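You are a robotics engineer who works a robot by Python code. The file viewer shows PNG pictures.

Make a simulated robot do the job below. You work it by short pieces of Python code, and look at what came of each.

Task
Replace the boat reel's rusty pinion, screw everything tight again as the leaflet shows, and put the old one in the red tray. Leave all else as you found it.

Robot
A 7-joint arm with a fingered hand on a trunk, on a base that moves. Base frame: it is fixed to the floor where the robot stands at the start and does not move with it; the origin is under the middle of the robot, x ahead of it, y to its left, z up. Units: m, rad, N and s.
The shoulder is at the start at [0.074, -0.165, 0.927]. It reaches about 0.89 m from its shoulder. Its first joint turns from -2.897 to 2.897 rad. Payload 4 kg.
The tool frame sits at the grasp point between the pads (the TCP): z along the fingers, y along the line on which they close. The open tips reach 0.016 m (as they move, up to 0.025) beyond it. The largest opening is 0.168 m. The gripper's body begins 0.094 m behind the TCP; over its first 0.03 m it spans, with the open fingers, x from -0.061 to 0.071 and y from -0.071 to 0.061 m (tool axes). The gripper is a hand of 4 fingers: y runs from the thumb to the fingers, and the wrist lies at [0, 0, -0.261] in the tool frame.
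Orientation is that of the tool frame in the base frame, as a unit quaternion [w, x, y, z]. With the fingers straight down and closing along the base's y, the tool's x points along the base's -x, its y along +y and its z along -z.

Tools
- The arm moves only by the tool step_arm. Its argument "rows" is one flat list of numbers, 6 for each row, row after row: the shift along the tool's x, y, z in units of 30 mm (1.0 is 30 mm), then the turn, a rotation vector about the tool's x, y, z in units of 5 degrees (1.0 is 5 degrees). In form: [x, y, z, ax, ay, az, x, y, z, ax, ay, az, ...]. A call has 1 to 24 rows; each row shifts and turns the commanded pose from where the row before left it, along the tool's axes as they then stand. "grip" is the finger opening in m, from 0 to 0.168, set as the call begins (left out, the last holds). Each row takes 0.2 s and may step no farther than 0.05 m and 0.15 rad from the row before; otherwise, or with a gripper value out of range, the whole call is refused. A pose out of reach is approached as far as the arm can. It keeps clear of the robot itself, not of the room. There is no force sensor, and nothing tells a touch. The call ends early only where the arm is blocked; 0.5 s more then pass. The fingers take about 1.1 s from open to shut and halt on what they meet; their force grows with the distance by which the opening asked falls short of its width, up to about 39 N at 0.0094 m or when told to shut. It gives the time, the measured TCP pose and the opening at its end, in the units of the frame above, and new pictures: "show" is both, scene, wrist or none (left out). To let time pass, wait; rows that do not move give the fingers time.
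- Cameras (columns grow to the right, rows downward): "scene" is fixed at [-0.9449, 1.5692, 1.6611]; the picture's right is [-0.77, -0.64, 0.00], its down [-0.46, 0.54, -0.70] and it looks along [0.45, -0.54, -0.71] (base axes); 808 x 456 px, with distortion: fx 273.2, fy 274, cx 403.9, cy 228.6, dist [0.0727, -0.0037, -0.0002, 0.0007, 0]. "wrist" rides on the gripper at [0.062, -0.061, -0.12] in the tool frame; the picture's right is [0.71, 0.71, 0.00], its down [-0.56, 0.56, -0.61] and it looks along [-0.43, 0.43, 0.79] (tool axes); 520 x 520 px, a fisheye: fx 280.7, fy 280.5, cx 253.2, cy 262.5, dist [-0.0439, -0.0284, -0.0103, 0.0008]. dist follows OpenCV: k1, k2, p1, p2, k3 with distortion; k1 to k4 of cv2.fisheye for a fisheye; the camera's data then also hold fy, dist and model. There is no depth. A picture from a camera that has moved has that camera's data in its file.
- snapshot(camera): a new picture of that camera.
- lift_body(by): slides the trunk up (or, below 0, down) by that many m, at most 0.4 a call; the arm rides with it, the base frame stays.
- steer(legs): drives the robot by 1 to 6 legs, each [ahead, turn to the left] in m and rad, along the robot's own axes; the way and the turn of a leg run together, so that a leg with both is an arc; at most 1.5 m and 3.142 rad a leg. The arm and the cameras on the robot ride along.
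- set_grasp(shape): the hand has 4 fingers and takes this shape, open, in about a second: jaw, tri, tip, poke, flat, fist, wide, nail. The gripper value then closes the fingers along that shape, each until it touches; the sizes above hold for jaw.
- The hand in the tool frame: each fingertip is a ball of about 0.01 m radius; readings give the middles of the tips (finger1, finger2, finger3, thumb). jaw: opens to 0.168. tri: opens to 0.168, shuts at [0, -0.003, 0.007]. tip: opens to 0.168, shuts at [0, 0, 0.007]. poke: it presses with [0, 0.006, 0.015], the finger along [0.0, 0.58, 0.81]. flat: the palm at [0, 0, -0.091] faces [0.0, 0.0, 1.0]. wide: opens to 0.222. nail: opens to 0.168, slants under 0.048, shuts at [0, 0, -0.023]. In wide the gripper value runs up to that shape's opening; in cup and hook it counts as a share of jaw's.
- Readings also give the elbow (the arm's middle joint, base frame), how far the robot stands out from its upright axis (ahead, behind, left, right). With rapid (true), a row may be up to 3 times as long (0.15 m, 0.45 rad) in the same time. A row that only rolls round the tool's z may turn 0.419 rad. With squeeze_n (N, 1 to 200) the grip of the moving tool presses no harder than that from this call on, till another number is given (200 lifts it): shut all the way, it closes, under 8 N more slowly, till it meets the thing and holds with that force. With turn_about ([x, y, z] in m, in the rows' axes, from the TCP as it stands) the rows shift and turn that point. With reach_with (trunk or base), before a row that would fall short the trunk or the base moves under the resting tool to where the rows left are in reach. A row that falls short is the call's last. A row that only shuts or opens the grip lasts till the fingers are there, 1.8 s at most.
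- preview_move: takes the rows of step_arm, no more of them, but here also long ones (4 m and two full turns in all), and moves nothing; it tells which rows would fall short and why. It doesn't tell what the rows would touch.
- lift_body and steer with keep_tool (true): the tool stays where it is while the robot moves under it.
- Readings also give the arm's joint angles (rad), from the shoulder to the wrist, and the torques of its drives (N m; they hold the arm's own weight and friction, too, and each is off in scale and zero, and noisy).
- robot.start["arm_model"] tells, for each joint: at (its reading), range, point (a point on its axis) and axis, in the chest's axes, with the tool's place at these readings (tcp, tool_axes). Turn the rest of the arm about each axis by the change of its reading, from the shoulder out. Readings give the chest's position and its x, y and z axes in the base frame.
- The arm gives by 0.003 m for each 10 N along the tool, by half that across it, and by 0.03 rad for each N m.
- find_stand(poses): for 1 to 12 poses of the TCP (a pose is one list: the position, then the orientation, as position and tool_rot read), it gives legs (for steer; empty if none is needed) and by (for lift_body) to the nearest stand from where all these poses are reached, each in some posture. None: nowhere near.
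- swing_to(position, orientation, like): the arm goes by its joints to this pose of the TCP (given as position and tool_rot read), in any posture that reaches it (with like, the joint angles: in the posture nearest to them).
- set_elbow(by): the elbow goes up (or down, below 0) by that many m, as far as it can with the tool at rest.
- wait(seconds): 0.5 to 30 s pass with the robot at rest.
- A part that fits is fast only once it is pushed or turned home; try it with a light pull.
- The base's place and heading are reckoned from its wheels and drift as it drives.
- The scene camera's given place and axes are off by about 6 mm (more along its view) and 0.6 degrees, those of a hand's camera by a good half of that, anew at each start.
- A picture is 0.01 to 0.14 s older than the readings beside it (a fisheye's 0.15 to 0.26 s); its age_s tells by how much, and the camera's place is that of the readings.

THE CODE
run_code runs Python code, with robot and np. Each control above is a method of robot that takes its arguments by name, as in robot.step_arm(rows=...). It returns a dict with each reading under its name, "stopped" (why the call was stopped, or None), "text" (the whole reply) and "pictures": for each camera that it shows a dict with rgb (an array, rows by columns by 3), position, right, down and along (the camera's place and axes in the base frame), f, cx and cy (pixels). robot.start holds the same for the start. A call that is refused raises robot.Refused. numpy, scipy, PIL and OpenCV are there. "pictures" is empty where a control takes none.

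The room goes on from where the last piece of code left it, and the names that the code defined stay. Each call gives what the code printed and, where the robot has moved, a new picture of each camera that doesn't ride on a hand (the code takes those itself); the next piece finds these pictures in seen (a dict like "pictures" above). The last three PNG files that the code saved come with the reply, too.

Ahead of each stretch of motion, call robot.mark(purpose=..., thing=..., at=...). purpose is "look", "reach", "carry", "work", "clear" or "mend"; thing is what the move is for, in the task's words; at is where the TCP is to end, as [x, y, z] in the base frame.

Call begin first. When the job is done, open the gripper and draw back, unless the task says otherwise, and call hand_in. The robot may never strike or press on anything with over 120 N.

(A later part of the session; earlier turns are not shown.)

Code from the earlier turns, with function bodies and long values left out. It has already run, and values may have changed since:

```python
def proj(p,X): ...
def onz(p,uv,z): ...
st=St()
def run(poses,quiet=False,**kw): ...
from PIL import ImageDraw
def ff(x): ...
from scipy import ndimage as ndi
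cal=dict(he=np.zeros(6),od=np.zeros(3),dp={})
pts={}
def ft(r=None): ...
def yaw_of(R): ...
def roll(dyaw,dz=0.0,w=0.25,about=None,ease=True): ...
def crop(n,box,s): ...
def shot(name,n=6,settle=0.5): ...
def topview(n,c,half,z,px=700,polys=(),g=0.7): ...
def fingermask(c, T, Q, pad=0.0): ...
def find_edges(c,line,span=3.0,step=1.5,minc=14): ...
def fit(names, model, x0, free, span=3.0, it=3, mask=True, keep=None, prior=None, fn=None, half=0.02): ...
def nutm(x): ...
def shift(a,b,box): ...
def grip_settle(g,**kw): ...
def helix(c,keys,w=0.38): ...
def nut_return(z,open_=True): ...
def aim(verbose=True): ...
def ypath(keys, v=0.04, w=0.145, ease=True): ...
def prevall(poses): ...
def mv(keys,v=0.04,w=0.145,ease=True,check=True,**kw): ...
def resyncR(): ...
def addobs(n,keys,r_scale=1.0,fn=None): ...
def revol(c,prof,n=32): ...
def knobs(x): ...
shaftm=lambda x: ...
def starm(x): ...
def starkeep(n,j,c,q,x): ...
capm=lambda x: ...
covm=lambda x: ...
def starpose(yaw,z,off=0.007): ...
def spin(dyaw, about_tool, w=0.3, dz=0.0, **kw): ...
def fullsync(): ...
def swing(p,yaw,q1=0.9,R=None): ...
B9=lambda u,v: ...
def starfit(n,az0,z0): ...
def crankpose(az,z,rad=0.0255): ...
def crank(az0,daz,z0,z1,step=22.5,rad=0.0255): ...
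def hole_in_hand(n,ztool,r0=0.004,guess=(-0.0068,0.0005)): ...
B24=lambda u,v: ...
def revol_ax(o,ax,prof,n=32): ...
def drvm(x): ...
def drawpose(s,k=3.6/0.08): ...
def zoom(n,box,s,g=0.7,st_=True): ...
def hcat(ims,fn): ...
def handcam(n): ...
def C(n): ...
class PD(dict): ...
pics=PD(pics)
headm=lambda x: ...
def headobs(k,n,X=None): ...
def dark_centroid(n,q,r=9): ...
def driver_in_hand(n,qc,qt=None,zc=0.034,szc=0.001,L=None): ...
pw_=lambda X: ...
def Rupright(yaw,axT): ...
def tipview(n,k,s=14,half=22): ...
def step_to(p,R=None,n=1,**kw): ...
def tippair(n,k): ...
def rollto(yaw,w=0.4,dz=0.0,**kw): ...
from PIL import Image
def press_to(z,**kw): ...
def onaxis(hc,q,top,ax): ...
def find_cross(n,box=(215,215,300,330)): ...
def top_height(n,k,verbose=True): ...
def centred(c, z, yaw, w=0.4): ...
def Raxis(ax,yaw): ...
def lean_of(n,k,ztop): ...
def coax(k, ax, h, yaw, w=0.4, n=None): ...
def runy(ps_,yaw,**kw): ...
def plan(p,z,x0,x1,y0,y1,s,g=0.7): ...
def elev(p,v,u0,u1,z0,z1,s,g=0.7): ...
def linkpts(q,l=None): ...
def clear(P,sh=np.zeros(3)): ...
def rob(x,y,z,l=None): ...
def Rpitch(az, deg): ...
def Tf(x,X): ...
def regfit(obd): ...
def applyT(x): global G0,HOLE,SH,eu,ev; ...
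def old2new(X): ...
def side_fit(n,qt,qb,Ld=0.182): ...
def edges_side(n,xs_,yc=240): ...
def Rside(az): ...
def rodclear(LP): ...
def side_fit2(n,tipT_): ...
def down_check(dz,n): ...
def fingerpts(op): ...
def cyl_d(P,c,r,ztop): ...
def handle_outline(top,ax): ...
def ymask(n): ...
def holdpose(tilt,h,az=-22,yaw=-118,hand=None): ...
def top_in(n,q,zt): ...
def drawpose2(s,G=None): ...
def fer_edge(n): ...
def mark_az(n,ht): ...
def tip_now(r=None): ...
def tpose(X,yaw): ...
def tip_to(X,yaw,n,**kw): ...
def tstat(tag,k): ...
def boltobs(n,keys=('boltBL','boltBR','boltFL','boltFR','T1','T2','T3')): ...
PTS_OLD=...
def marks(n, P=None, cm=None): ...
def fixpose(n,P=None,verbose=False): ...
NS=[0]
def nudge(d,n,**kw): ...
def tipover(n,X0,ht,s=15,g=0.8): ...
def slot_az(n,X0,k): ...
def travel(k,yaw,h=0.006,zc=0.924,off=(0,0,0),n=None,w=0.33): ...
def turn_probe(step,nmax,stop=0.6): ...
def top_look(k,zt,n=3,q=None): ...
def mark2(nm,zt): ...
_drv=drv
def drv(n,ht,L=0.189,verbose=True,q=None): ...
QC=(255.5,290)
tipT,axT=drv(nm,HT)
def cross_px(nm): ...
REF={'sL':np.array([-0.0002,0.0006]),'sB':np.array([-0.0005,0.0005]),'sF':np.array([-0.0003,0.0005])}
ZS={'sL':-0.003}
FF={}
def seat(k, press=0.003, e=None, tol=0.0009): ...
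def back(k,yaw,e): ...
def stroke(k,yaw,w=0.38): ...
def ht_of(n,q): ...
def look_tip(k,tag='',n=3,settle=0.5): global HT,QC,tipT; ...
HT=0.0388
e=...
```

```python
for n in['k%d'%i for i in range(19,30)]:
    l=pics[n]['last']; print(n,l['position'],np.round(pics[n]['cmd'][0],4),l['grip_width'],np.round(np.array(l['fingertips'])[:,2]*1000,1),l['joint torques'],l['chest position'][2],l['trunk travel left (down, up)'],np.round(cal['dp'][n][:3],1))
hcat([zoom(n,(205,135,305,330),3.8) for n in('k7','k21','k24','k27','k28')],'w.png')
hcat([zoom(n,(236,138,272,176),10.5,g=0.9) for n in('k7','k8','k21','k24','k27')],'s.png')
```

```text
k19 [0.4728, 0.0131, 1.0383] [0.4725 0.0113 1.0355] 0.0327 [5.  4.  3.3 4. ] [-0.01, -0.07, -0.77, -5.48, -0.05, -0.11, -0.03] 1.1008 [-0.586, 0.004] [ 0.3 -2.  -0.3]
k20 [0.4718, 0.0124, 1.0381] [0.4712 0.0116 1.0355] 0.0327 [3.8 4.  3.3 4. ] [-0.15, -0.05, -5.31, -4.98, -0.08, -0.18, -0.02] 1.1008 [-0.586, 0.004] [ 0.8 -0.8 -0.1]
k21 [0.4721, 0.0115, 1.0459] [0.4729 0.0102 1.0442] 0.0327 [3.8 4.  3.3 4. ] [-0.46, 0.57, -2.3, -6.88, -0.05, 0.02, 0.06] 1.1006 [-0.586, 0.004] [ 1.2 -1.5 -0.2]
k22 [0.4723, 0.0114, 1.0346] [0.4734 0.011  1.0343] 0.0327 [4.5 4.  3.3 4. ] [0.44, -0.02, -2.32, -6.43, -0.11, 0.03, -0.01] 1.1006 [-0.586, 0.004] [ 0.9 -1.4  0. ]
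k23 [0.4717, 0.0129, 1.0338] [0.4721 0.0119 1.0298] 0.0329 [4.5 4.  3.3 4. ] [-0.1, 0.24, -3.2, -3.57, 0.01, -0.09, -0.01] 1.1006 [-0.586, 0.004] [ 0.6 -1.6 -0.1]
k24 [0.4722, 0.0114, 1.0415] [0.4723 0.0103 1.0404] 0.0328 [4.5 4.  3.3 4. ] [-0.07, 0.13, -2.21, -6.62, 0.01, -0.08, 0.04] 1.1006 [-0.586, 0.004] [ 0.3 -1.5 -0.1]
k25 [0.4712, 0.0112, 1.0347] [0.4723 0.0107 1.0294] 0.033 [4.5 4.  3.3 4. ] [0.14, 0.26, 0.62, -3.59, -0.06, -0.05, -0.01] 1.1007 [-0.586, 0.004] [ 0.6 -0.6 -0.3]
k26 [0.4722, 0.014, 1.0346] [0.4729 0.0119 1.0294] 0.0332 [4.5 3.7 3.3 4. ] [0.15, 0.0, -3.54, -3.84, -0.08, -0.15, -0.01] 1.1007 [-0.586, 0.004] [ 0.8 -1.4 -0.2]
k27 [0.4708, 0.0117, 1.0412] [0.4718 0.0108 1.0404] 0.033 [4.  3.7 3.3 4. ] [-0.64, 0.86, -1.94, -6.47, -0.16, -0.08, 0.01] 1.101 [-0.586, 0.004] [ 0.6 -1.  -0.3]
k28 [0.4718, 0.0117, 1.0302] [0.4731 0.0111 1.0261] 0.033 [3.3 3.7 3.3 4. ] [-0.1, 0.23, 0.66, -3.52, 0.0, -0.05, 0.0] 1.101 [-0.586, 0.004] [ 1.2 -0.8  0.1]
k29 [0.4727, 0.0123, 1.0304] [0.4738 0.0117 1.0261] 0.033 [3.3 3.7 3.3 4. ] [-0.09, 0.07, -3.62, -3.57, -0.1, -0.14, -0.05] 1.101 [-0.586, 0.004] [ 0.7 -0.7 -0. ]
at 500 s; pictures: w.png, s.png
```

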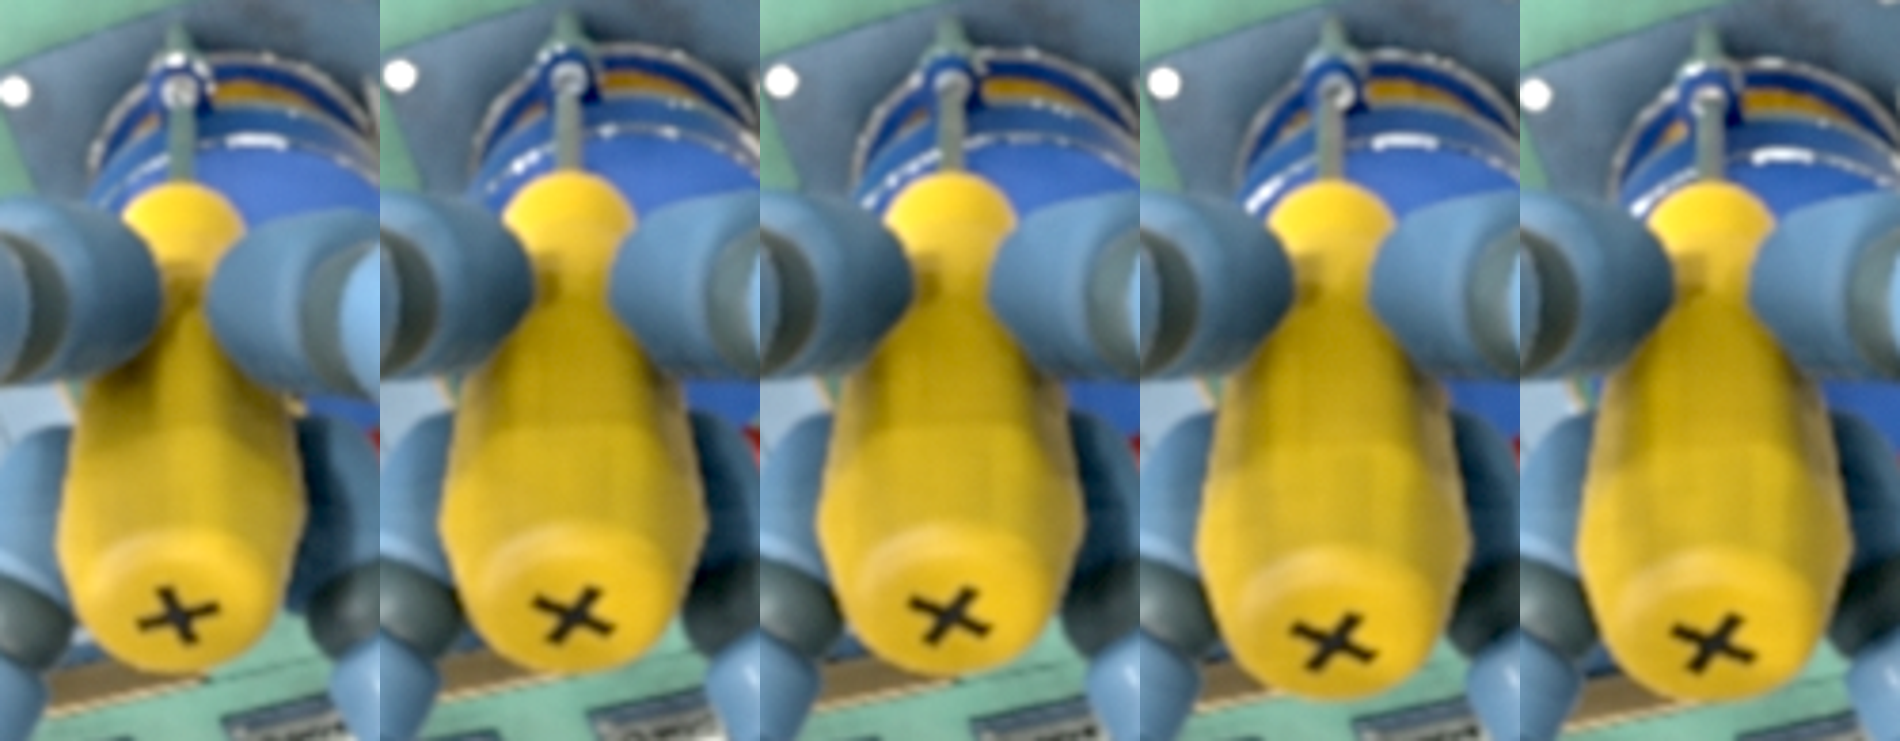

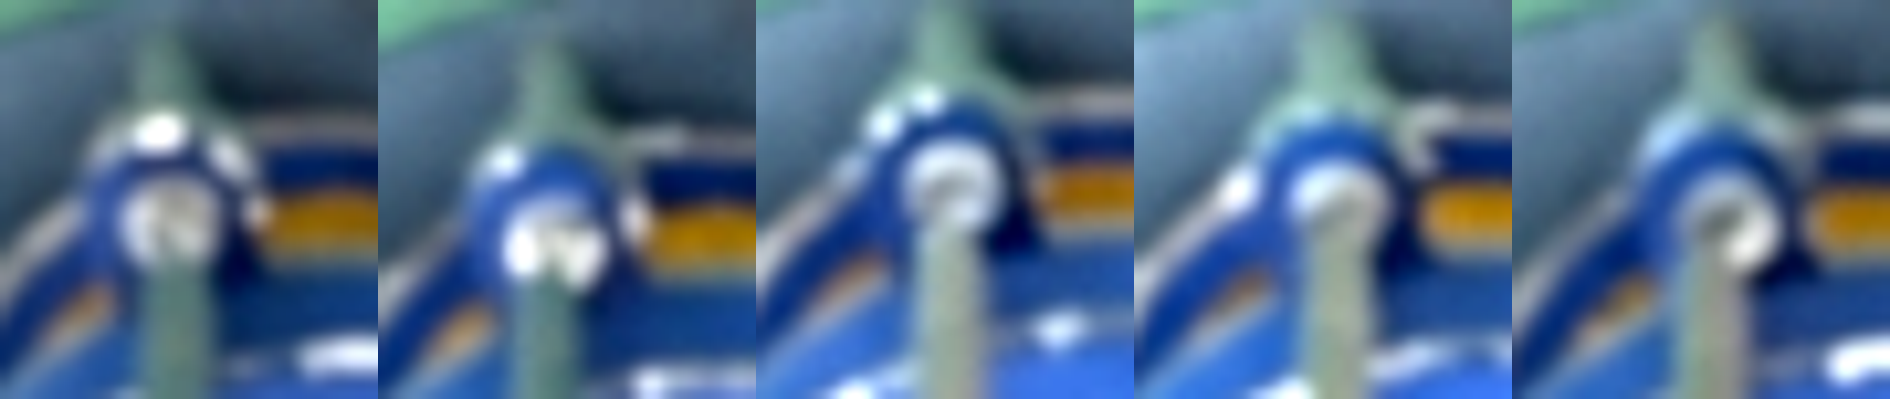

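```python
import inspect
print(sorted(pics.keys()))
print(st.last['text'])
r=robot.snapshot(camera='scene'); Image.fromarray(r['pictures']['scene']['rgb']).resize((1616,912),Image.LANCZOS).save('a_scene.png')
r=robot.snapshot(camera='wrist'); Image.fromarray(r['pictures']['wrist']['rgb']).resize((1300,1300),Image.LANCZOS).save('a_wrist.png')
```

```text
['a1', 'b1', 'c0', 'c1', 'c2', 'c3', 'd1', 'd10', 'd11', 'd12', 'd13', 'd14', 'd15', 'd16', 'd17', 'd18', 'd19', 'd2', 'd20', 'd21', 'd22', 'd23', 'd24', 'd25', 'd26', 'd27', 'd28', 'd29', 'd3', 'd30', 'd4', 'd5', 'd6', 'd7', 'd8', 'd9', 'f1', 'f2', 'f3', 'f4', 'f5', 'f6', 'f7', 'f8', 'f9', 'g1', 'g10', 'g11', 'g12', 'g2', 'g3', 'g4', 'g5', 'g6', 'g7', 'g8', 'g9', 'h1', 'h2', 'h3', 'h4', 'h5', 'k1', 'k10', 'k11', 'k12', 'k13', 'k14', 'k15', 'k16', 'k17', 'k18', 'k19', 'k2', 'k20', 'k21', 'k22', 'k23', 'k24', 'k25', 'k26', 'k27', 'k28', 'k29', 'k3', 'k4', 'k5', 'k6', 'k7', 'k8', 'k9', 'l1', 'l2', 'n0', 'n1', 'n10', 'n11', 'n12', 'n13', 'n14', 'n15', 'n16', 'n2', 'n3', 'n4', 'n5', 'n6', 'n7', 'n8', 'n9', 's1', 's10', 's11', 's12', 's13', 's14', 's15', 's16', 's17', 's2', 's3', 's4', 's5', 's6', 's7', 's8', 's9', 'sc1', 'sc3', 'start']
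clock: 499.6
position: [0.4727, 0.0123, 1.0304]
tool_rot: [0.0, 0.939, -0.345, 0.003]
grip_width: 0.033
shape: jaw
fingertips: [[0.0197, 0.0003, 0.0033], [-0.0003, 0.0203, 0.0037], [-0.0197, -0.0001, 0.0033], [0.0002, -0.0209, 0.004]]
joint angles: [-0.169, -1.258, -0.276, 2.224, 0.016, 1.194, -2.779]
joint torques: [-0.09, 0.07, -3.62, -3.57, -0.1, -0.14, -0.05]
elbow: [0.3779, -0.2505, 1.364]
trunk travel left (down, up): [-0.586, 0.004]
robot x, y, heading: [0.1679, -0.2014, -0.18]
stands out: [0.372, 0.26, 0.336, 0.267]
chest position: [0.1678, -0.2028, 1.101]
chest axes: [[0.9833, -0.1818, 0.0003], [0.1818, 0.9833, 0.0003], [-0.0003, -0.0002, 1.0]]
at 500 s; pictures: a_scene.png, a_wrist.png
```

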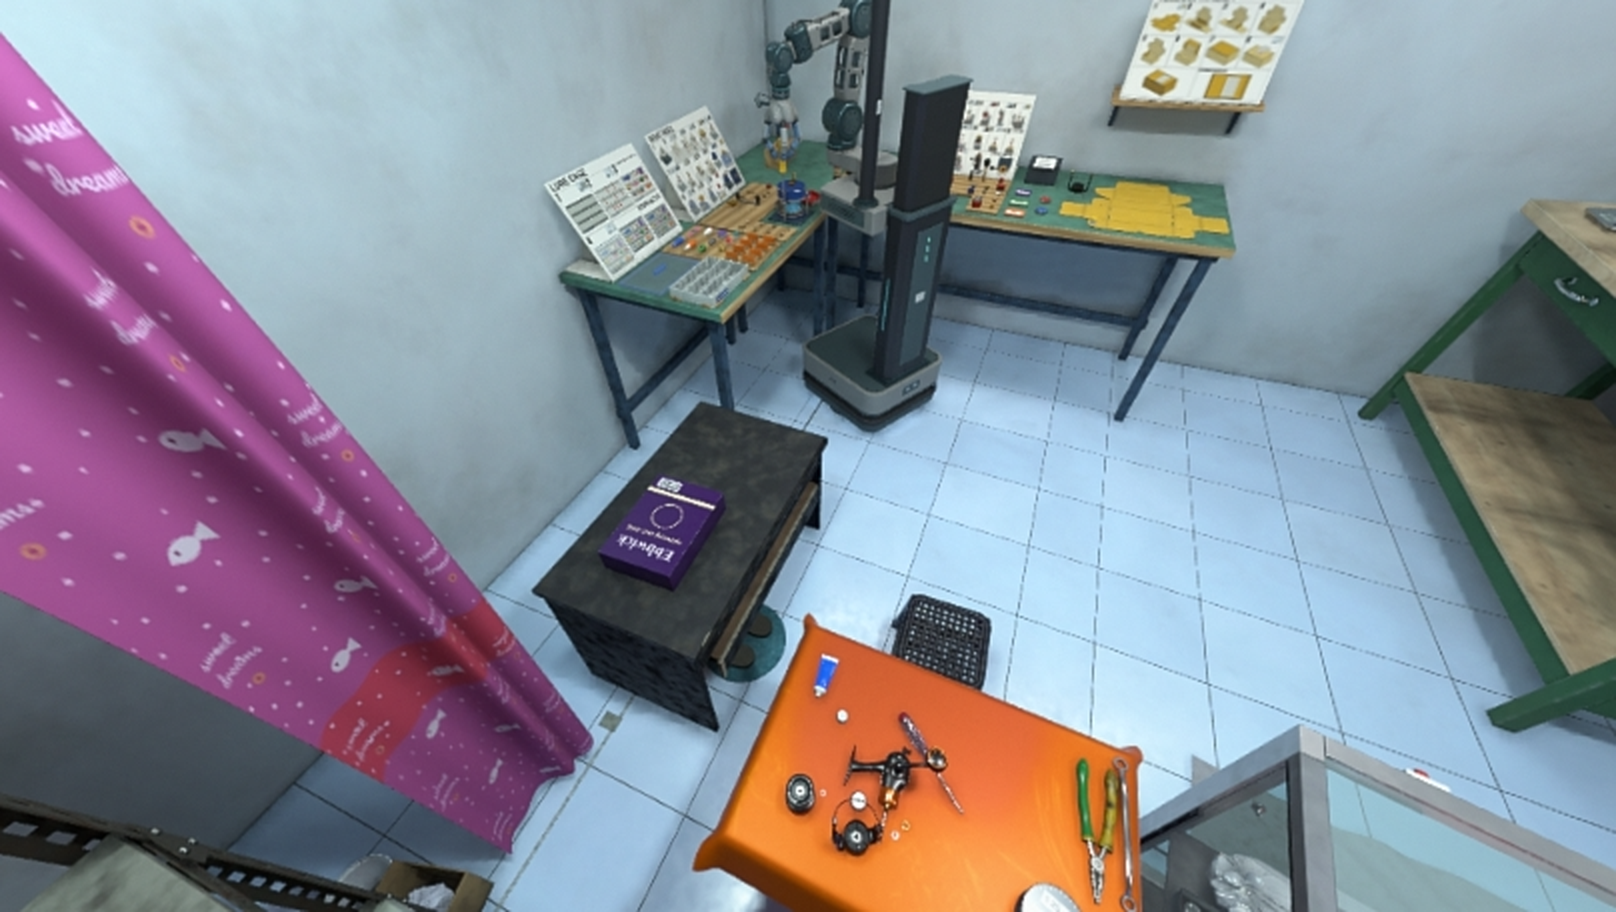

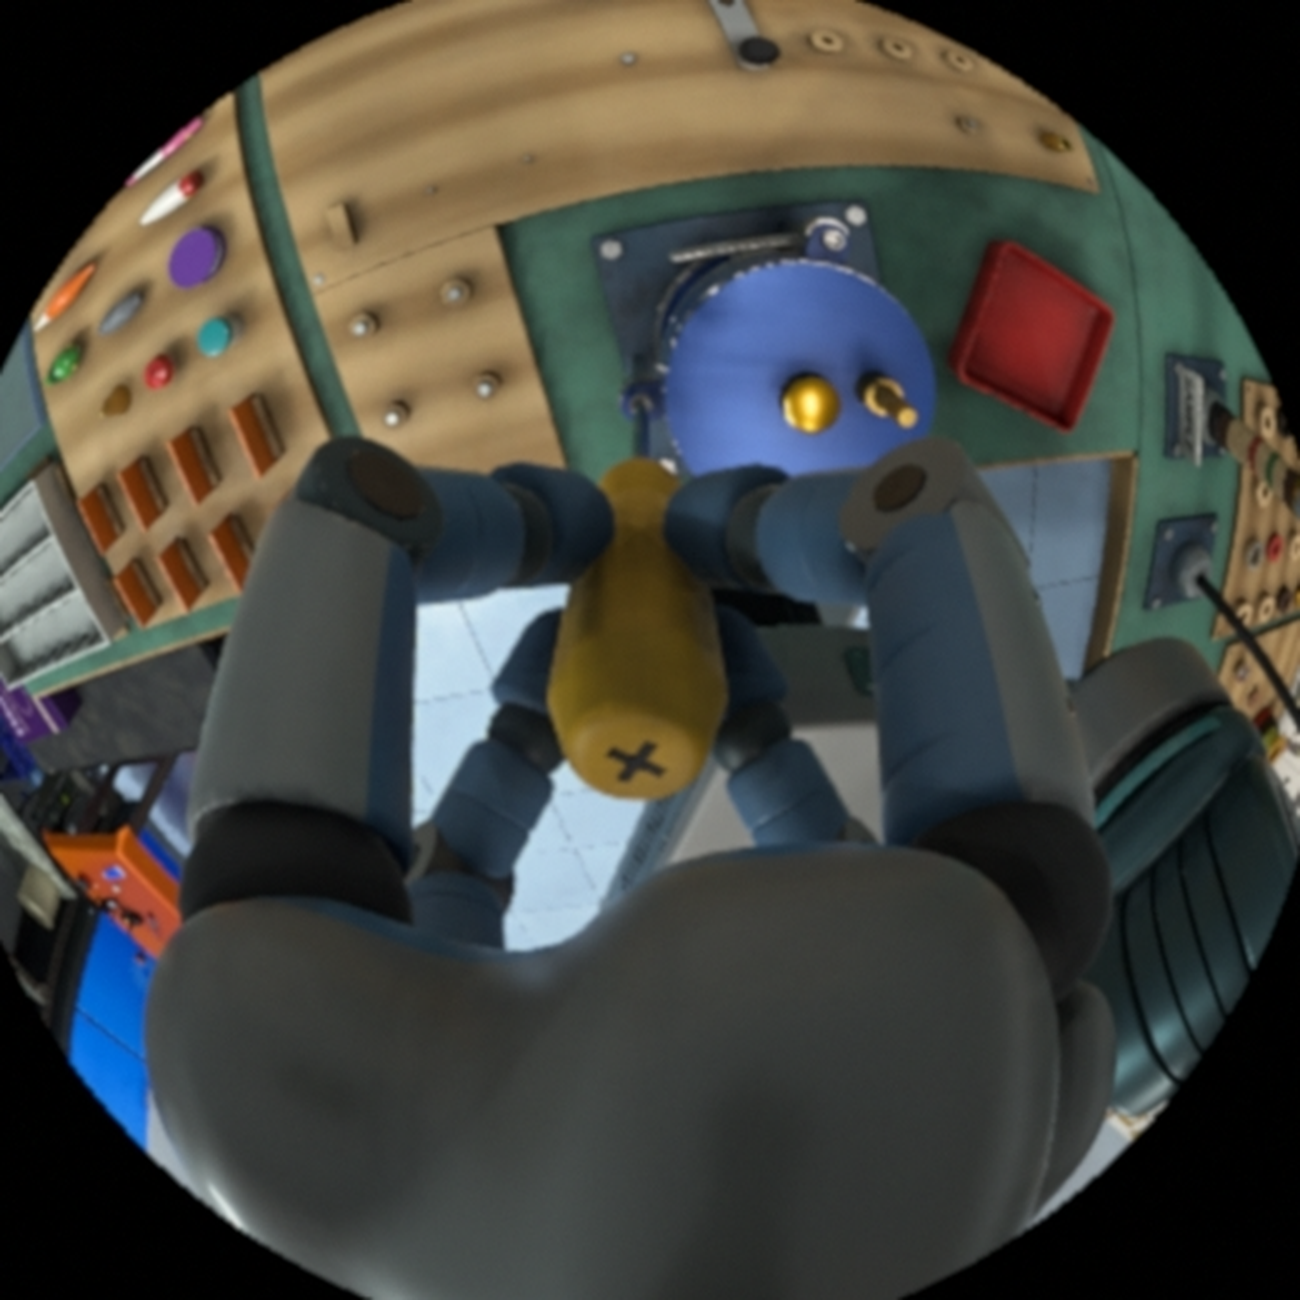

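```python
for n in ['h1','h2','h3','h4','h5','g1','g5','g8','g10','g12','l1','l2','a1','b1','c0','c1','c2','c3']:
    c=C(n); print(n,np.round(c['position'],3),np.round(c['along'],2))
ims=[Image.fromarray(pics[n]['rgb'].astype(np.uint8)).resize((650,650),Image.LANCZOS) for n in ['h1','h2','h3','h4','h5','l1']]
W=Image.new('RGB',(1950,1300))
for i,im in enumerate(ims): W.paste(im,((i%3)*650,(i//3)*650))
W.save('a1.png')
ims=[Image.fromarray(pics[n]['rgb'].astype(np.uint8)).resize((650,650),Image.LANCZOS) for n in ['g1','g5','g8','g10','g11','g12']]
W=Image.new('RGB',(1950,1300))
for i,im in enumerate(ims): W.paste(im,((i%3)*650,(i//3)*650))
W.save('a2.png')
```

```text
h1 [ 0.419 -0.095  1.121] [ 0.61  0.11 -0.78]
h2 [ 0.421 -0.101  1.083] [ 0.6   0.15 -0.79]
h3 [ 0.422 -0.1    1.113] [ 0.6   0.15 -0.79]
h4 [0.621 0.015 0.961] [ 0.55 -0.29 -0.79]
h5 [0.621 0.015 0.961] [ 0.55 -0.29 -0.79]
g1 [ 0.752 -0.168  1.232] [-0.27 -0.56 -0.78]
g5 [ 0.832 -0.302  0.976] [ 0.5  -0.86 -0.1 ]
g8 [ 0.881 -0.341  1.081] [ 0.21 -0.6  -0.77]
g10 [ 0.88  -0.342  1.08 ] [ 0.21 -0.6  -0.77]
g12 [0.579 0.018 1.166] [-0.2  -0.59 -0.78]
l1 [0.645 0.059 1.061] [ 0.92  0.28 -0.28]
l2 [ 0.702 -0.125  1.06 ] [ 0.92  0.28 -0.27]
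a1 [ 0.418 -0.108  1.15 ] [ 0.79  0.24 -0.56]
b1 [ 0.662 -0.131  1.075] [ 0.85  0.22 -0.48]
c0 [ 0.663 -0.131  1.076] [ 0.84  0.23 -0.49]
c1 [ 0.607 -0.148  1.082] [ 0.62  0.05 -0.78]
c2 [ 0.553 -0.006  1.122] [ 0.16 -0.6  -0.79]
c3 [ 0.573 -0.032  1.116] [-0.5  -0.36 -0.79]
at 500 s; pictures: a1.png, a2.png
```

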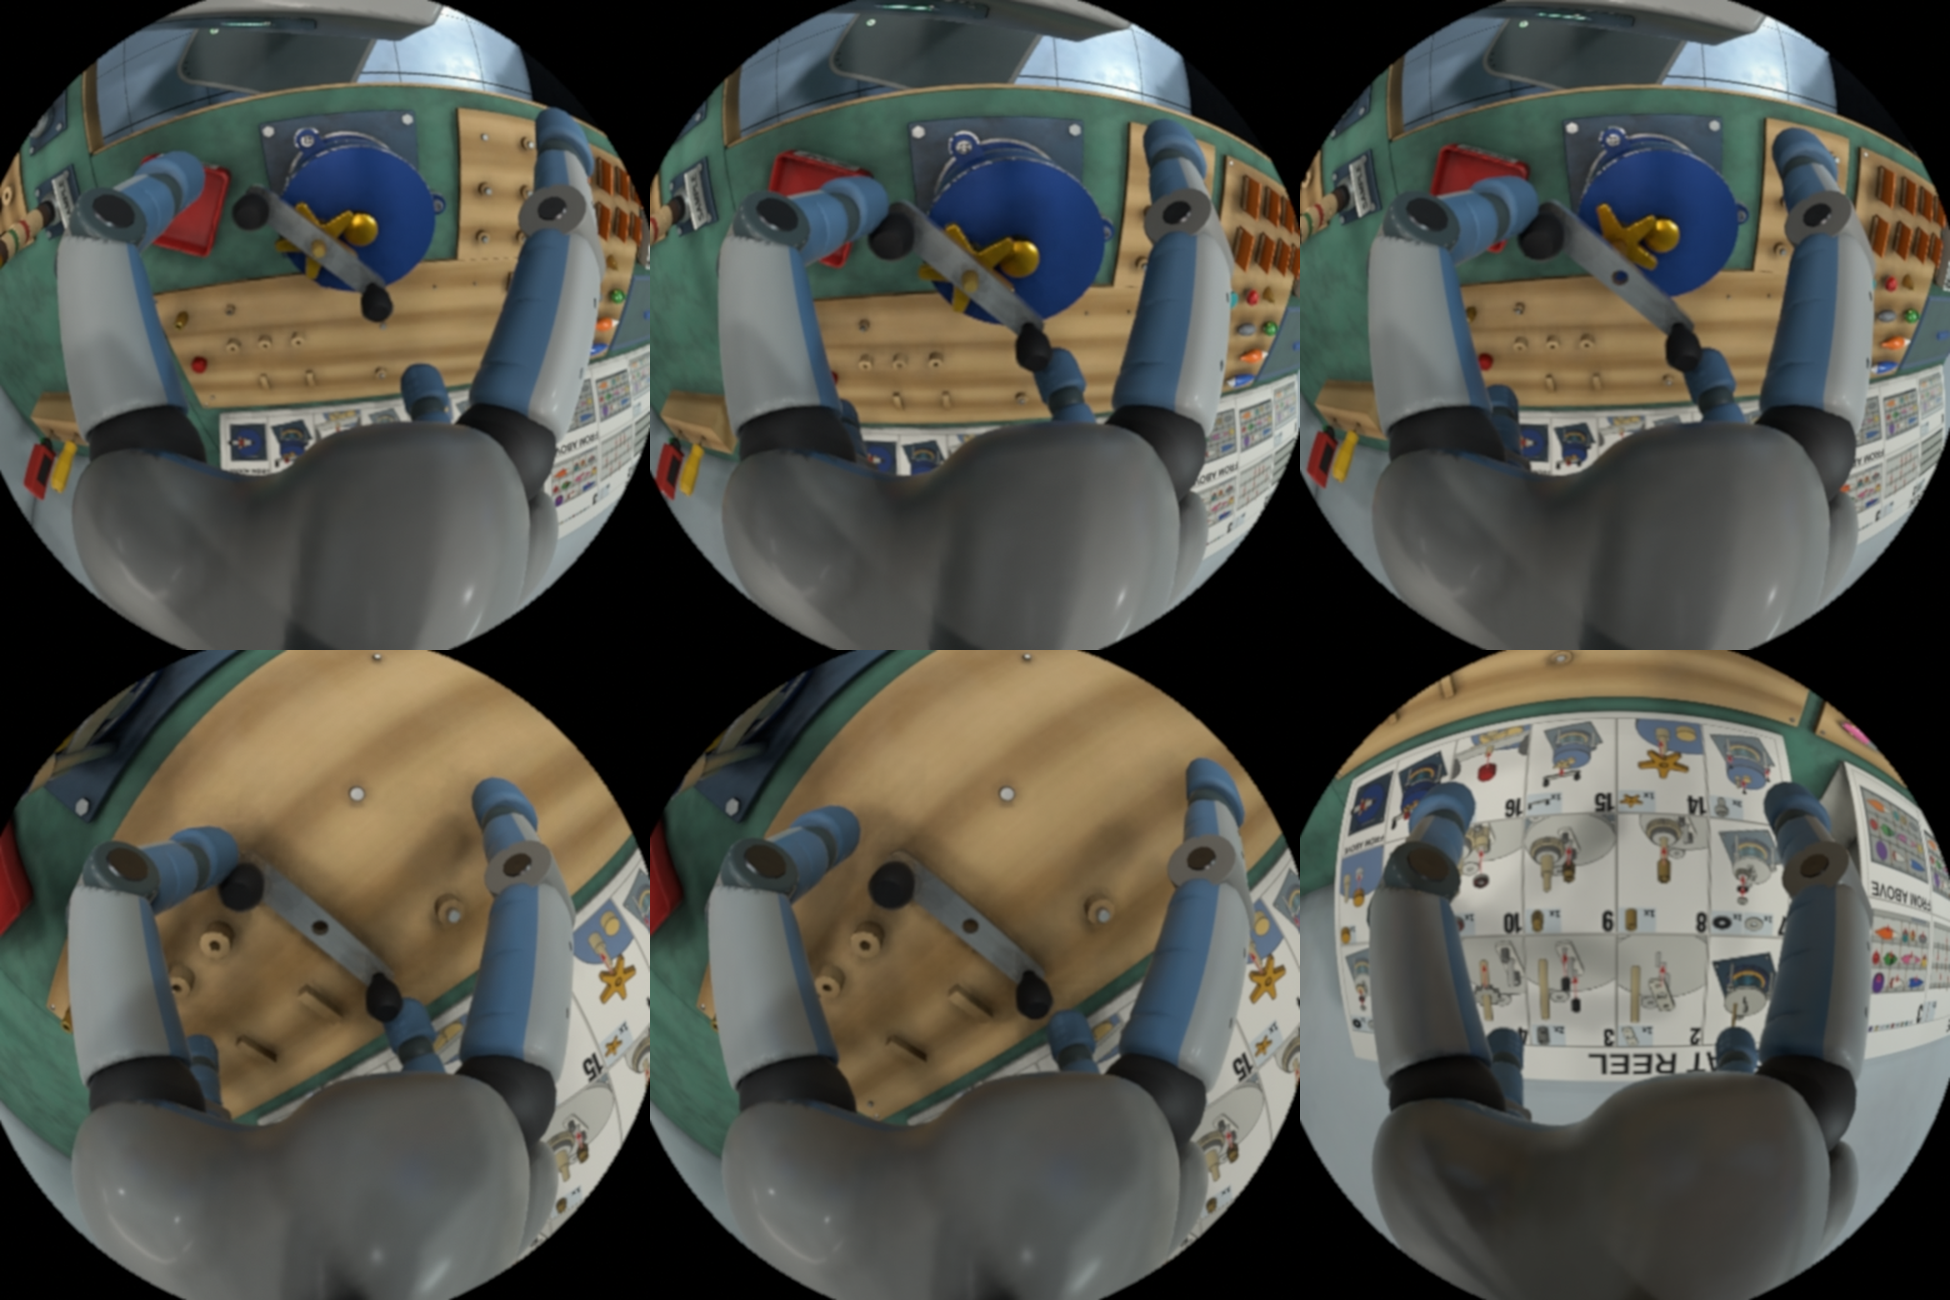

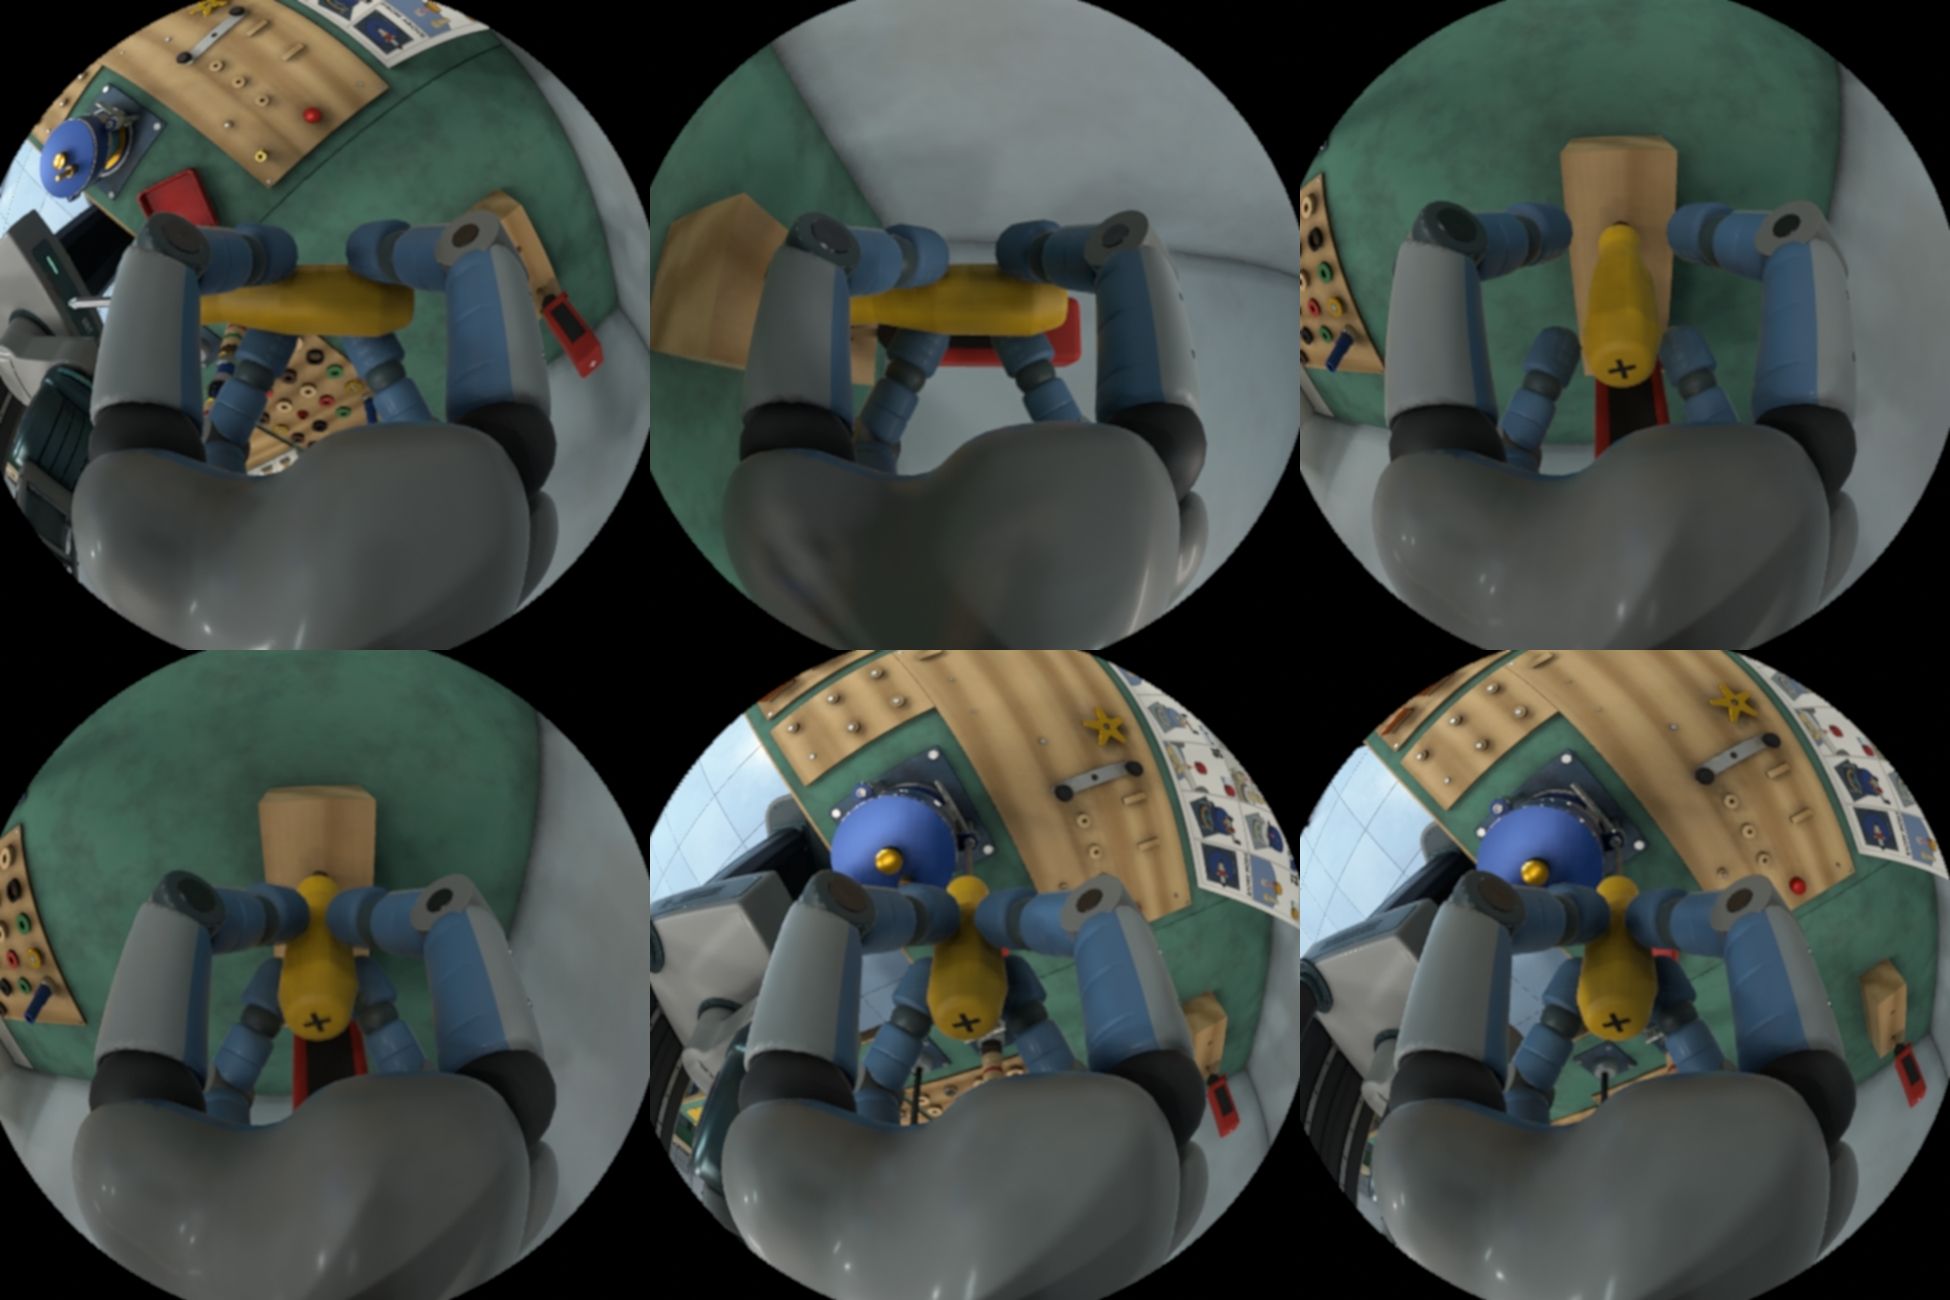

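```python
print({k:v for k,v in cal.items() if k!='dp'})
print(REF,ZS)
for i in range(1,30):
    n='k%d'%i; p=pics[n]; l=p['last']; f_=np.array(l['fingertips']); dp=cal['dp'].get(n,np.zeros(6))
    print(n,l['clock'],'pos',l['position'],'cmdz %.4f'%p['cmd'][0][2],'q7',l['joint angles'][6],'qc',np.round(p.get('qc',[0,0]),1),'ht',np.round(p.get('ht',0)*1000,1),'w',l['grip_width'],'dpz %.2f'%dp[2],'tq',l['joint torques'])
```

```text
{'he': array([-3.5089,  1.9335, -1.3387, -0.2589, -0.0868,  0.1715]), 'od': array([-0.7946, -0.1656,  0.0607])}
{'sL': array([-0.0002,  0.0006]), 'sB': array([-0.0005,  0.0005]), 'sF': array([-0.0003,  0.0005])} {'sL': np.float64(-0.0018420846028149166)}
k1 412.3 pos [0.5531, -0.0576, 1.0431] cmdz 1.0428 q7 1.641 qc [0 0] ht 0 w 0.0296 dpz 0.35 tq [0.26, 0.08, -4.06, -6.78, -0.08, -0.03, -0.02]
k2 414.9 pos [0.5548, -0.0573, 1.0392] cmdz 1.0354 q7 1.641 qc [0 0] ht 0 w 0.0293 dpz 0.06 tq [0.05, 0.11, -1.02, -3.5, -0.02, -0.07, 0.01]
k3 417.3 pos [0.5534, -0.0536, 1.0415] cmdz 1.0419 q7 1.644 qc [0 0] ht 0 w 0.0293 dpz -0.04 tq [0.15, 0.2, -4.29, -6.56, -0.06, 0.01, 0.03]
k4 419.7 pos [0.5518, -0.0537, 1.0383] cmdz 1.0364 q7 1.648 qc [0 0] ht 0 w 0.0296 dpz -0.38 tq [-0.15, -0.05, -2.22, -4.86, 0.02, -0.04, -0.01]
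k5 427.0 pos [0.5542, -0.0549, 1.0371] cmdz 1.0334 q7 -2.751 qc [0 0] ht 0 w 0.0301 dpz 0.23 tq [0.05, 0.08, -3.51, -3.06, -0.09, -0.11, -0.03]
k6 428.8 pos [0.5521, -0.0567, 1.0505] cmdz 1.0514 q7 -2.756 qc [0 0] ht 0 w 0.0298 dpz 0.25 tq [0.07, 0.09, -8.36, -6.64, -0.03, -0.08, 0.01]
k7 433.1 pos [0.4742, 0.0133, 1.0438] cmdz 1.0456 q7 1.702 qc [0 0] ht 0 w 0.03 dpz 0.19 tq [0.11, 0.09, -2.27, -6.93, -0.07, -0.04, -0.03]
k8 434.5 pos [0.4735, 0.0143, 1.0437] cmdz 1.0441 q7 1.707 qc [0 0] ht 0 w 0.0297 dpz 0.11 tq [-0.28, -0.05, -2.54, -6.54, -0.04, -0.05, 0.04]
k9 437.1 pos [0.4759, 0.0174, 1.0374] cmdz 1.0324 q7 1.707 qc [0 0] ht 0 w 0.0297 dpz 0.10 tq [-0.06, -0.01, 0.34, -3.65, -0.06, -0.11, -0.01]
k10 445.4 pos [0.4694, 0.017, 1.0366] cmdz 1.0324 q7 1.112 qc [0 0] ht 0 w 0.0303 dpz 0.36 tq [0.56, 0.53, 0.0, -4.41, -0.15, -0.05, -0.01]
k11 449.0 pos [0.4772, 0.0106, 1.0375] cmdz 1.0324 q7 -2.791 qc [0 0] ht 0 w 0.0306 dpz 0.72 tq [-0.2, 0.21, -3.5, -3.83, -0.02, -0.13, -0.03]
k12 451.3 pos [0.4773, 0.0104, 1.0389] cmdz 1.0379 q7 -2.796 qc [248.7 293.7] ht 0 w 0.0368 dpz -0.00 tq [0.28, 0.1, -6.95, -6.29, -0.01, -0.05, -0.01]
k13 452.8 pos [0.4773, 0.0104, 1.0388] cmdz 1.0379 q7 -2.796 qc [228.7 285.9] ht 0 w 0.0427 dpz 0.19 tq [0.03, -0.08, -7.09, -6.32, -0.04, -0.05, 0.02]
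k14 454.6 pos [0.479, 0.0099, 1.0389] cmdz 1.0379 q7 -2.206 qc [224.  285.6] ht 0 w 0.0427 dpz 0.01 tq [0.36, 0.04, -6.65, -6.44, -0.07, -0.01, -0.05]
k15 456.4 pos [0.4794, 0.0095, 1.0369] cmdz 1.0379 q7 -1.607 qc [251.5 267.6] ht 0 w 0.0427 dpz -0.24 tq [0.12, 0.14, -5.73, -6.29, -0.03, 0.03, 0.02]
k16 459.8 pos [0.4732, 0.0123, 1.0389] cmdz 1.0385 q7 2.22 qc [255.6 265.9] ht 0 w 0.0426 dpz 0.09 tq [0.22, 0.14, -1.91, -6.51, 0.04, -0.02, -0.02]
k17 461.6 pos [0.4732, 0.0123, 1.0387] cmdz 1.0385 q7 2.22 qc [255.7 289.4] ht 0 w 0.0325 dpz 0.13 tq [0.65, 0.17, -2.39, -6.66, -0.15, -0.03, 0.04]
k18 462.9 pos [0.4732, 0.0123, 1.0386] cmdz 1.0385 q7 2.22 qc [0 0] ht 0 w 0.0327 dpz 0.01 tq [0.23, 0.22, -2.0, -6.73, -0.1, -0.06, -0.02]
k19 463.9 pos [0.4728, 0.0131, 1.0383] cmdz 1.0355 q7 2.22 qc [256.1 290.3] ht 0 w 0.0327 dpz -0.30 tq [-0.01, -0.07, -0.77, -5.48, -0.05, -0.11, -0.03]
k20 468.3 pos [0.4718, 0.0124, 1.0381] cmdz 1.0355 q7 -2.775 qc [254.8 291.4] ht 0 w 0.0327 dpz -0.10 tq [-0.15, -0.05, -5.31, -4.98, -0.08, -0.18, -0.02]
k21 472.7 pos [0.4721, 0.0115, 1.0459] cmdz 1.0442 q7 1.693 qc [255.2 296.7] ht 0 w 0.0327 dpz -0.22 tq [-0.46, 0.57, -2.3, -6.88, -0.05, 0.02, 0.06]
k22 474.4 pos [0.4723, 0.0114, 1.0346] cmdz 1.0343 q7 1.693 qc [254.7 296.9] ht 0 w 0.0327 dpz 0.02 tq [0.44, -0.02, -2.32, -6.43, -0.11, 0.03, -0.01]
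k23 478.6 pos [0.4717, 0.0129, 1.0338] cmdz 1.0298 q7 -2.779 qc [253.8 297.2] ht 39.1 w 0.0329 dpz -0.14 tq [-0.1, 0.24, -3.2, -3.57, 0.01, -0.09, -0.01]
k24 483.2 pos [0.4722, 0.0114, 1.0415] cmdz 1.0404 q7 1.696 qc [254.2 296.8] ht 39.2 w 0.0328 dpz -0.15 tq [-0.07, 0.13, -2.21, -6.62, 0.01, -0.08, 0.04]
k25 485.1 pos [0.4712, 0.0112, 1.0347] cmdz 1.0294 q7 1.705 qc [254.1 297.2] ht 39.4 w 0.033 dpz -0.32 tq [0.14, 0.26, 0.62, -3.59, -0.06, -0.05, -0.01]
k26 488.9 pos [0.4722, 0.014, 1.0346] cmdz 1.0294 q7 -2.78 qc [254.  297.2] ht 39.4 w 0.0332 dpz -0.20 tq [0.15, 0.0, -3.54, -3.84, -0.08, -0.15, -0.01]
k27 493.6 pos [0.4708, 0.0117, 1.0412] cmdz 1.0404 q7 1.71 qc [255.2 303.6] ht 43.3 w 0.033 dpz -0.28 tq [-0.64, 0.86, -1.94, -6.47, -0.16, -0.08, 0.01]
k28 495.4 pos [0.4718, 0.0117, 1.0302] cmdz 1.0261 q7 1.705 qc [255.1 304.1] ht 43.1 w 0.033 dpz 0.07 tq [-0.1, 0.23, 0.66, -3.52, 0.0, -0.05, 0.0]
k29 499.6 pos [0.4727, 0.0123, 1.0304] cmdz 1.0261 q7 -2.779 qc [253.7 304.1] ht 43.1 w 0.033 dpz -0.01 tq [-0.09, 0.07, -3.62, -3.57, -0.1, -0.14, -0.05]
at 500 s; pictures: none, as the robot has not moved
```

```python
def markh(nm,ht):
    hc=C('@'+nm); q=pics[nm].get('qc'); 
    cm=C(nm); a=mark2(nm,cm['tcp'][2]+ht); y=yaw_of(cm['Rt']); return a,y,(a-y)%90
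for i in list(range(17,30)):
    n='k%d'%i
    if 'qc' not in pics[n]: continue
    ht=0.0345+(pics[n]['qc'][1]-290.3)/1.75/1000
    print(n,np.round(markh(n,ht),1))
ims=[]
for n in ['k7','k8','k9','k19','k20','k21','k22','k23','k24','k25','k26','k27','k28','k29']:
    q=proj(C(n),pts['sL']); box=(int(q[0])-13,int(q[1])-14,int(q[0])+14,int(q[1])+26)
    im=zoom(n,box,10.4,g=0.75); ImageDraw.Draw(im).text((3,3),n,fill='yellow'); ims.append(im)
w,h=ims[0].size; W=Image.new('RGB',(w*7,h*2))
for i,im in enumerate(ims): W.paste(im,((i%7)*w,(i//7)*h))
W.save('a1.png')
```

```text
k17 [  23.7 -172.2   15.9]
k19 [  23.5 -172.2   15.7]
k20 [-25.3 139.7  15. ]
k21 [ -29.7 -135.3   15.6]
k22 [ -30.2 -135.4   15.2]
k23 [-25.6 139.8  14.6]
k24 [ -29.8 -135.    15.2]
k25 [ -30.4 -135.5   15.1]
k26 [-24.9 139.8  15.3]
k27 [ -29.8 -135.4   15.6]
k28 [ -29.9 -135.5   15.6]
k29 [-25.2 139.6  15.2]
at 500 s; pictures: a1.png
```

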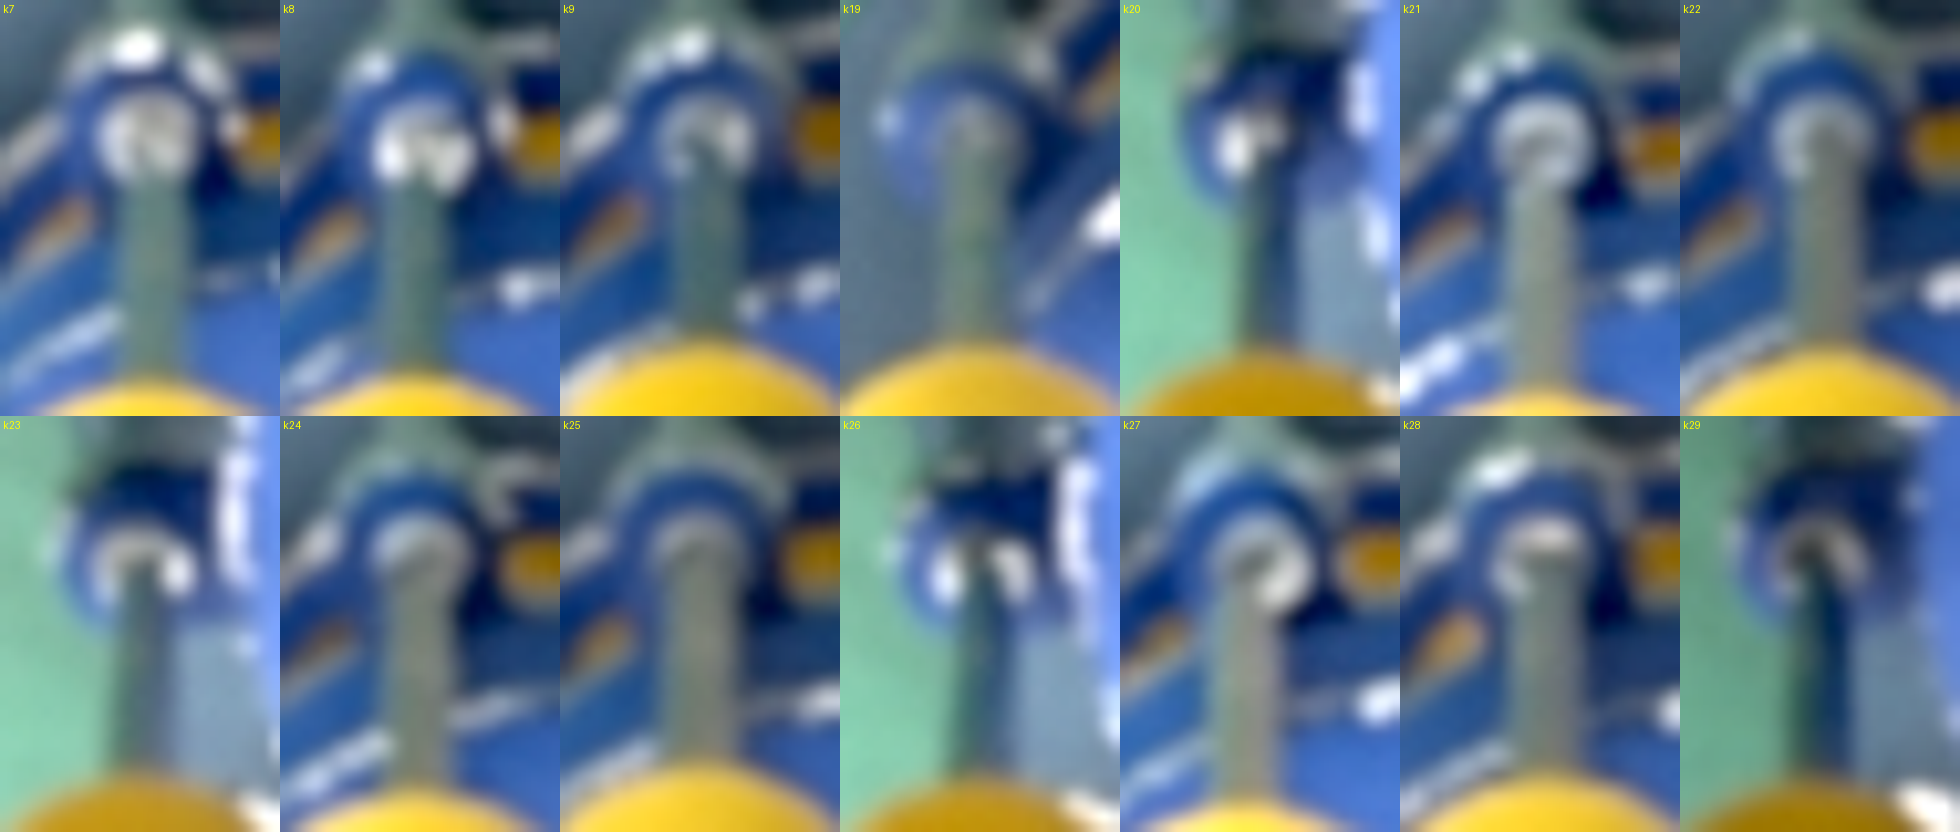

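```python
def headstack(k,names,X0,s=24,h=0.008):
    xs=np.linspace(-h,h,2*int(h*1000*s/2)+1); XX,YY=np.meshgrid(xs,xs); acc=0; W=0; used=[]
    for n in names:
        cm=C(n); L=np.linalg.norm(X0-cm['position']); q=proj(cm,X0)
        if not(20<q[0]<500 and 20<q[1]<215) : continue
        try: q2=headobs(k,n,X0)
        except Exception as e: continue
        if np.linalg.norm(q2-q)>3.5: continue
        X=onz(cm,q2,X0[2]-0.0003); P=np.c_[X[0]-YY.ravel(),X[1]-XX.ravel(),np.full(XX.size,X[2])]
        u=proj(cm,P); G=pics[n]['rgb'].astype(float); a=np.stack([ndi.map_coordinates(G[...,c],[u[:,1],u[:,0]],order=3) for c in range(3)],-1).reshape(XX.shape+(3,))
        m=a[np.hypot(XX,YY)<0.003].mean()
        if m<70: continue
        a=a/m; acc=acc+a/L**2; W+=1/L**2; used.append((n,round(L,2),slot_az(n,X0,k)))
    print(k,used)
    return acc/W if W else None
outs=[]
for k,names,X0 in [('sB',['k%d'%i for i in range(7,30)],pts['sB']),('sF',['k%d'%i for i in range(1,30)],pts['sF']),('sB',['s%d'%i for i in range(1,18)]+['n%d'%i for i in range(0,17)]+['c1','c2','c3'],PTS_OLD['sB']),('sF',['s%d'%i for i in range(1,18)]+['n%d'%i for i in range(0,17)]+['h1','h2','h3'],PTS_OLD['sF'])]:
    a=headstack(k,names,np.array(X0))
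    if a is not None: outs.append(Image.fromarray(np.clip((a-0.3)*210,0,255).astype(np.uint8)).resize((480,480),Image.BICUBIC))
hcat(outs).save('a1.png')
```

```text
sB [('k11', np.float64(0.28), (np.float64(24.2), np.float64(4.8))), ('k12', np.float64(0.28), (np.float64(-35.1), np.float64(2.9))), ('k13', np.float64(0.28), (np.float64(-23.6), np.float64(1.5))), ('k14', np.float64(0.28), (np.float64(36.6), np.float64(12.5))), ('k15', np.float64(0.28), (np.float64(40.8), np.float64(13.9))), ('k16', np.float64(0.31), (np.float64(43.9), np.float64(2.2))), ('k17', np.float64(0.31), (np.float64(-21.1), np.float64(5.3))), ('k18', np.float64(0.31), (np.float64(-23.7), np.float64(7.0))), ('k19', np.float64(0.31), (np.float64(-38.4), np.float64(2.1))), ('k20', np.float64(0.28), (np.float64(-22.9), np.float64(4.0))), ('k23', np.float64(0.28), (np.float64(-27.7), np.float64(1.6))), ('k26', np.float64(0.28), (np.float64(42.0), np.float64(4.1))), ('k29', np.float64(0.28), (np.float64(35.0), np.float64(3.4)))]
sF [('k14', np.float64(0.3), (np.float64(4.8), np.float64(3.0))), ('k15', np.float64(0.28), (np.float64(-36.3), np.float64(1.6)))]
sB [('s11', np.float64(0.21), (np.float64(-27.8), np.float64(23.1))), ('s12', np.float64(0.21), (np.float64(-43.0), np.float64(18.9))), ('n0', np.float64(0.23), (np.float64(-30.7), np.float64(35.3))), ('n7', np.float64(0.19), (np.float64(-22.7), np.float64(17.1))), ('c1', np.float64(0.22), (np.float64(13.3), np.float64(4.8))), ('c2', np.float64(0.24), (np.float64(-26.4), np.float64(3.9)))]
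sF [('s4', np.float64(0.19), (np.float64(28.3), np.float64(8.1))), ('s5', np.float64(0.19), (np.float64(16.9), np.float64(10.9))), ('s6', np.float64(0.18), (np.float64(-26.5), np.float64(40.3))), ('s7', np.float64(0.18), (np.float64(-27.7), np.float64(17.3))), ('s8', np.float64(0.18), (np.float64(-31.8), np.float64(46.4))), ('s14', np.float64(0.24), (np.float64(17.8), np.float64(8.5))), ('n3', np.float64(0.19), (np.float64(4.7), np.float64(7.8))), ('n4', np.float64(0.19), (np.float64(-36.7), np.float64(14.7))), ('n6', np.float64(0.19), (np.float64(7.1), np.float64(7.9))), ('h1', np.float64(0.24), (np.float64(-34.2), np.float64(8.3))), ('h2', np.float64(0.2), (np.float64(-28.1), np.float64(39.8))), ('h3', np.float64(0.23), (np.float64(-28.9), np.float64(24.8)))]
Traceback (most recent call last):
  File "code200", line 20, in <module>
    hcat(outs).save('a1.png')
    ~~~~^^^^^^
TypeError: hcat() missing 1 required positional argument: 'fn'
at 500 s; pictures: none, as the robot has not moved
```

```python
hcat(outs,'a1.png')
ims=[]
for n,k in [('s6','sF'),('s8','sF'),('h2','sF'),('n0','sB'),('s11','sB'),('n7','sB')]:
    q=proj(C(n),PTS_OLD[k]); box=(int(q[0])-15,int(q[1])-15,int(q[0])+16,int(q[1])+16)
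    im=zoom(n,box,10.4,g=1.0); ImageDraw.Draw(im).text((3,3),n,fill='yellow'); ims.append(im)
hcat(ims,'a2.png')
```

```text
at 500 s; pictures: a1.png, a2.png
```

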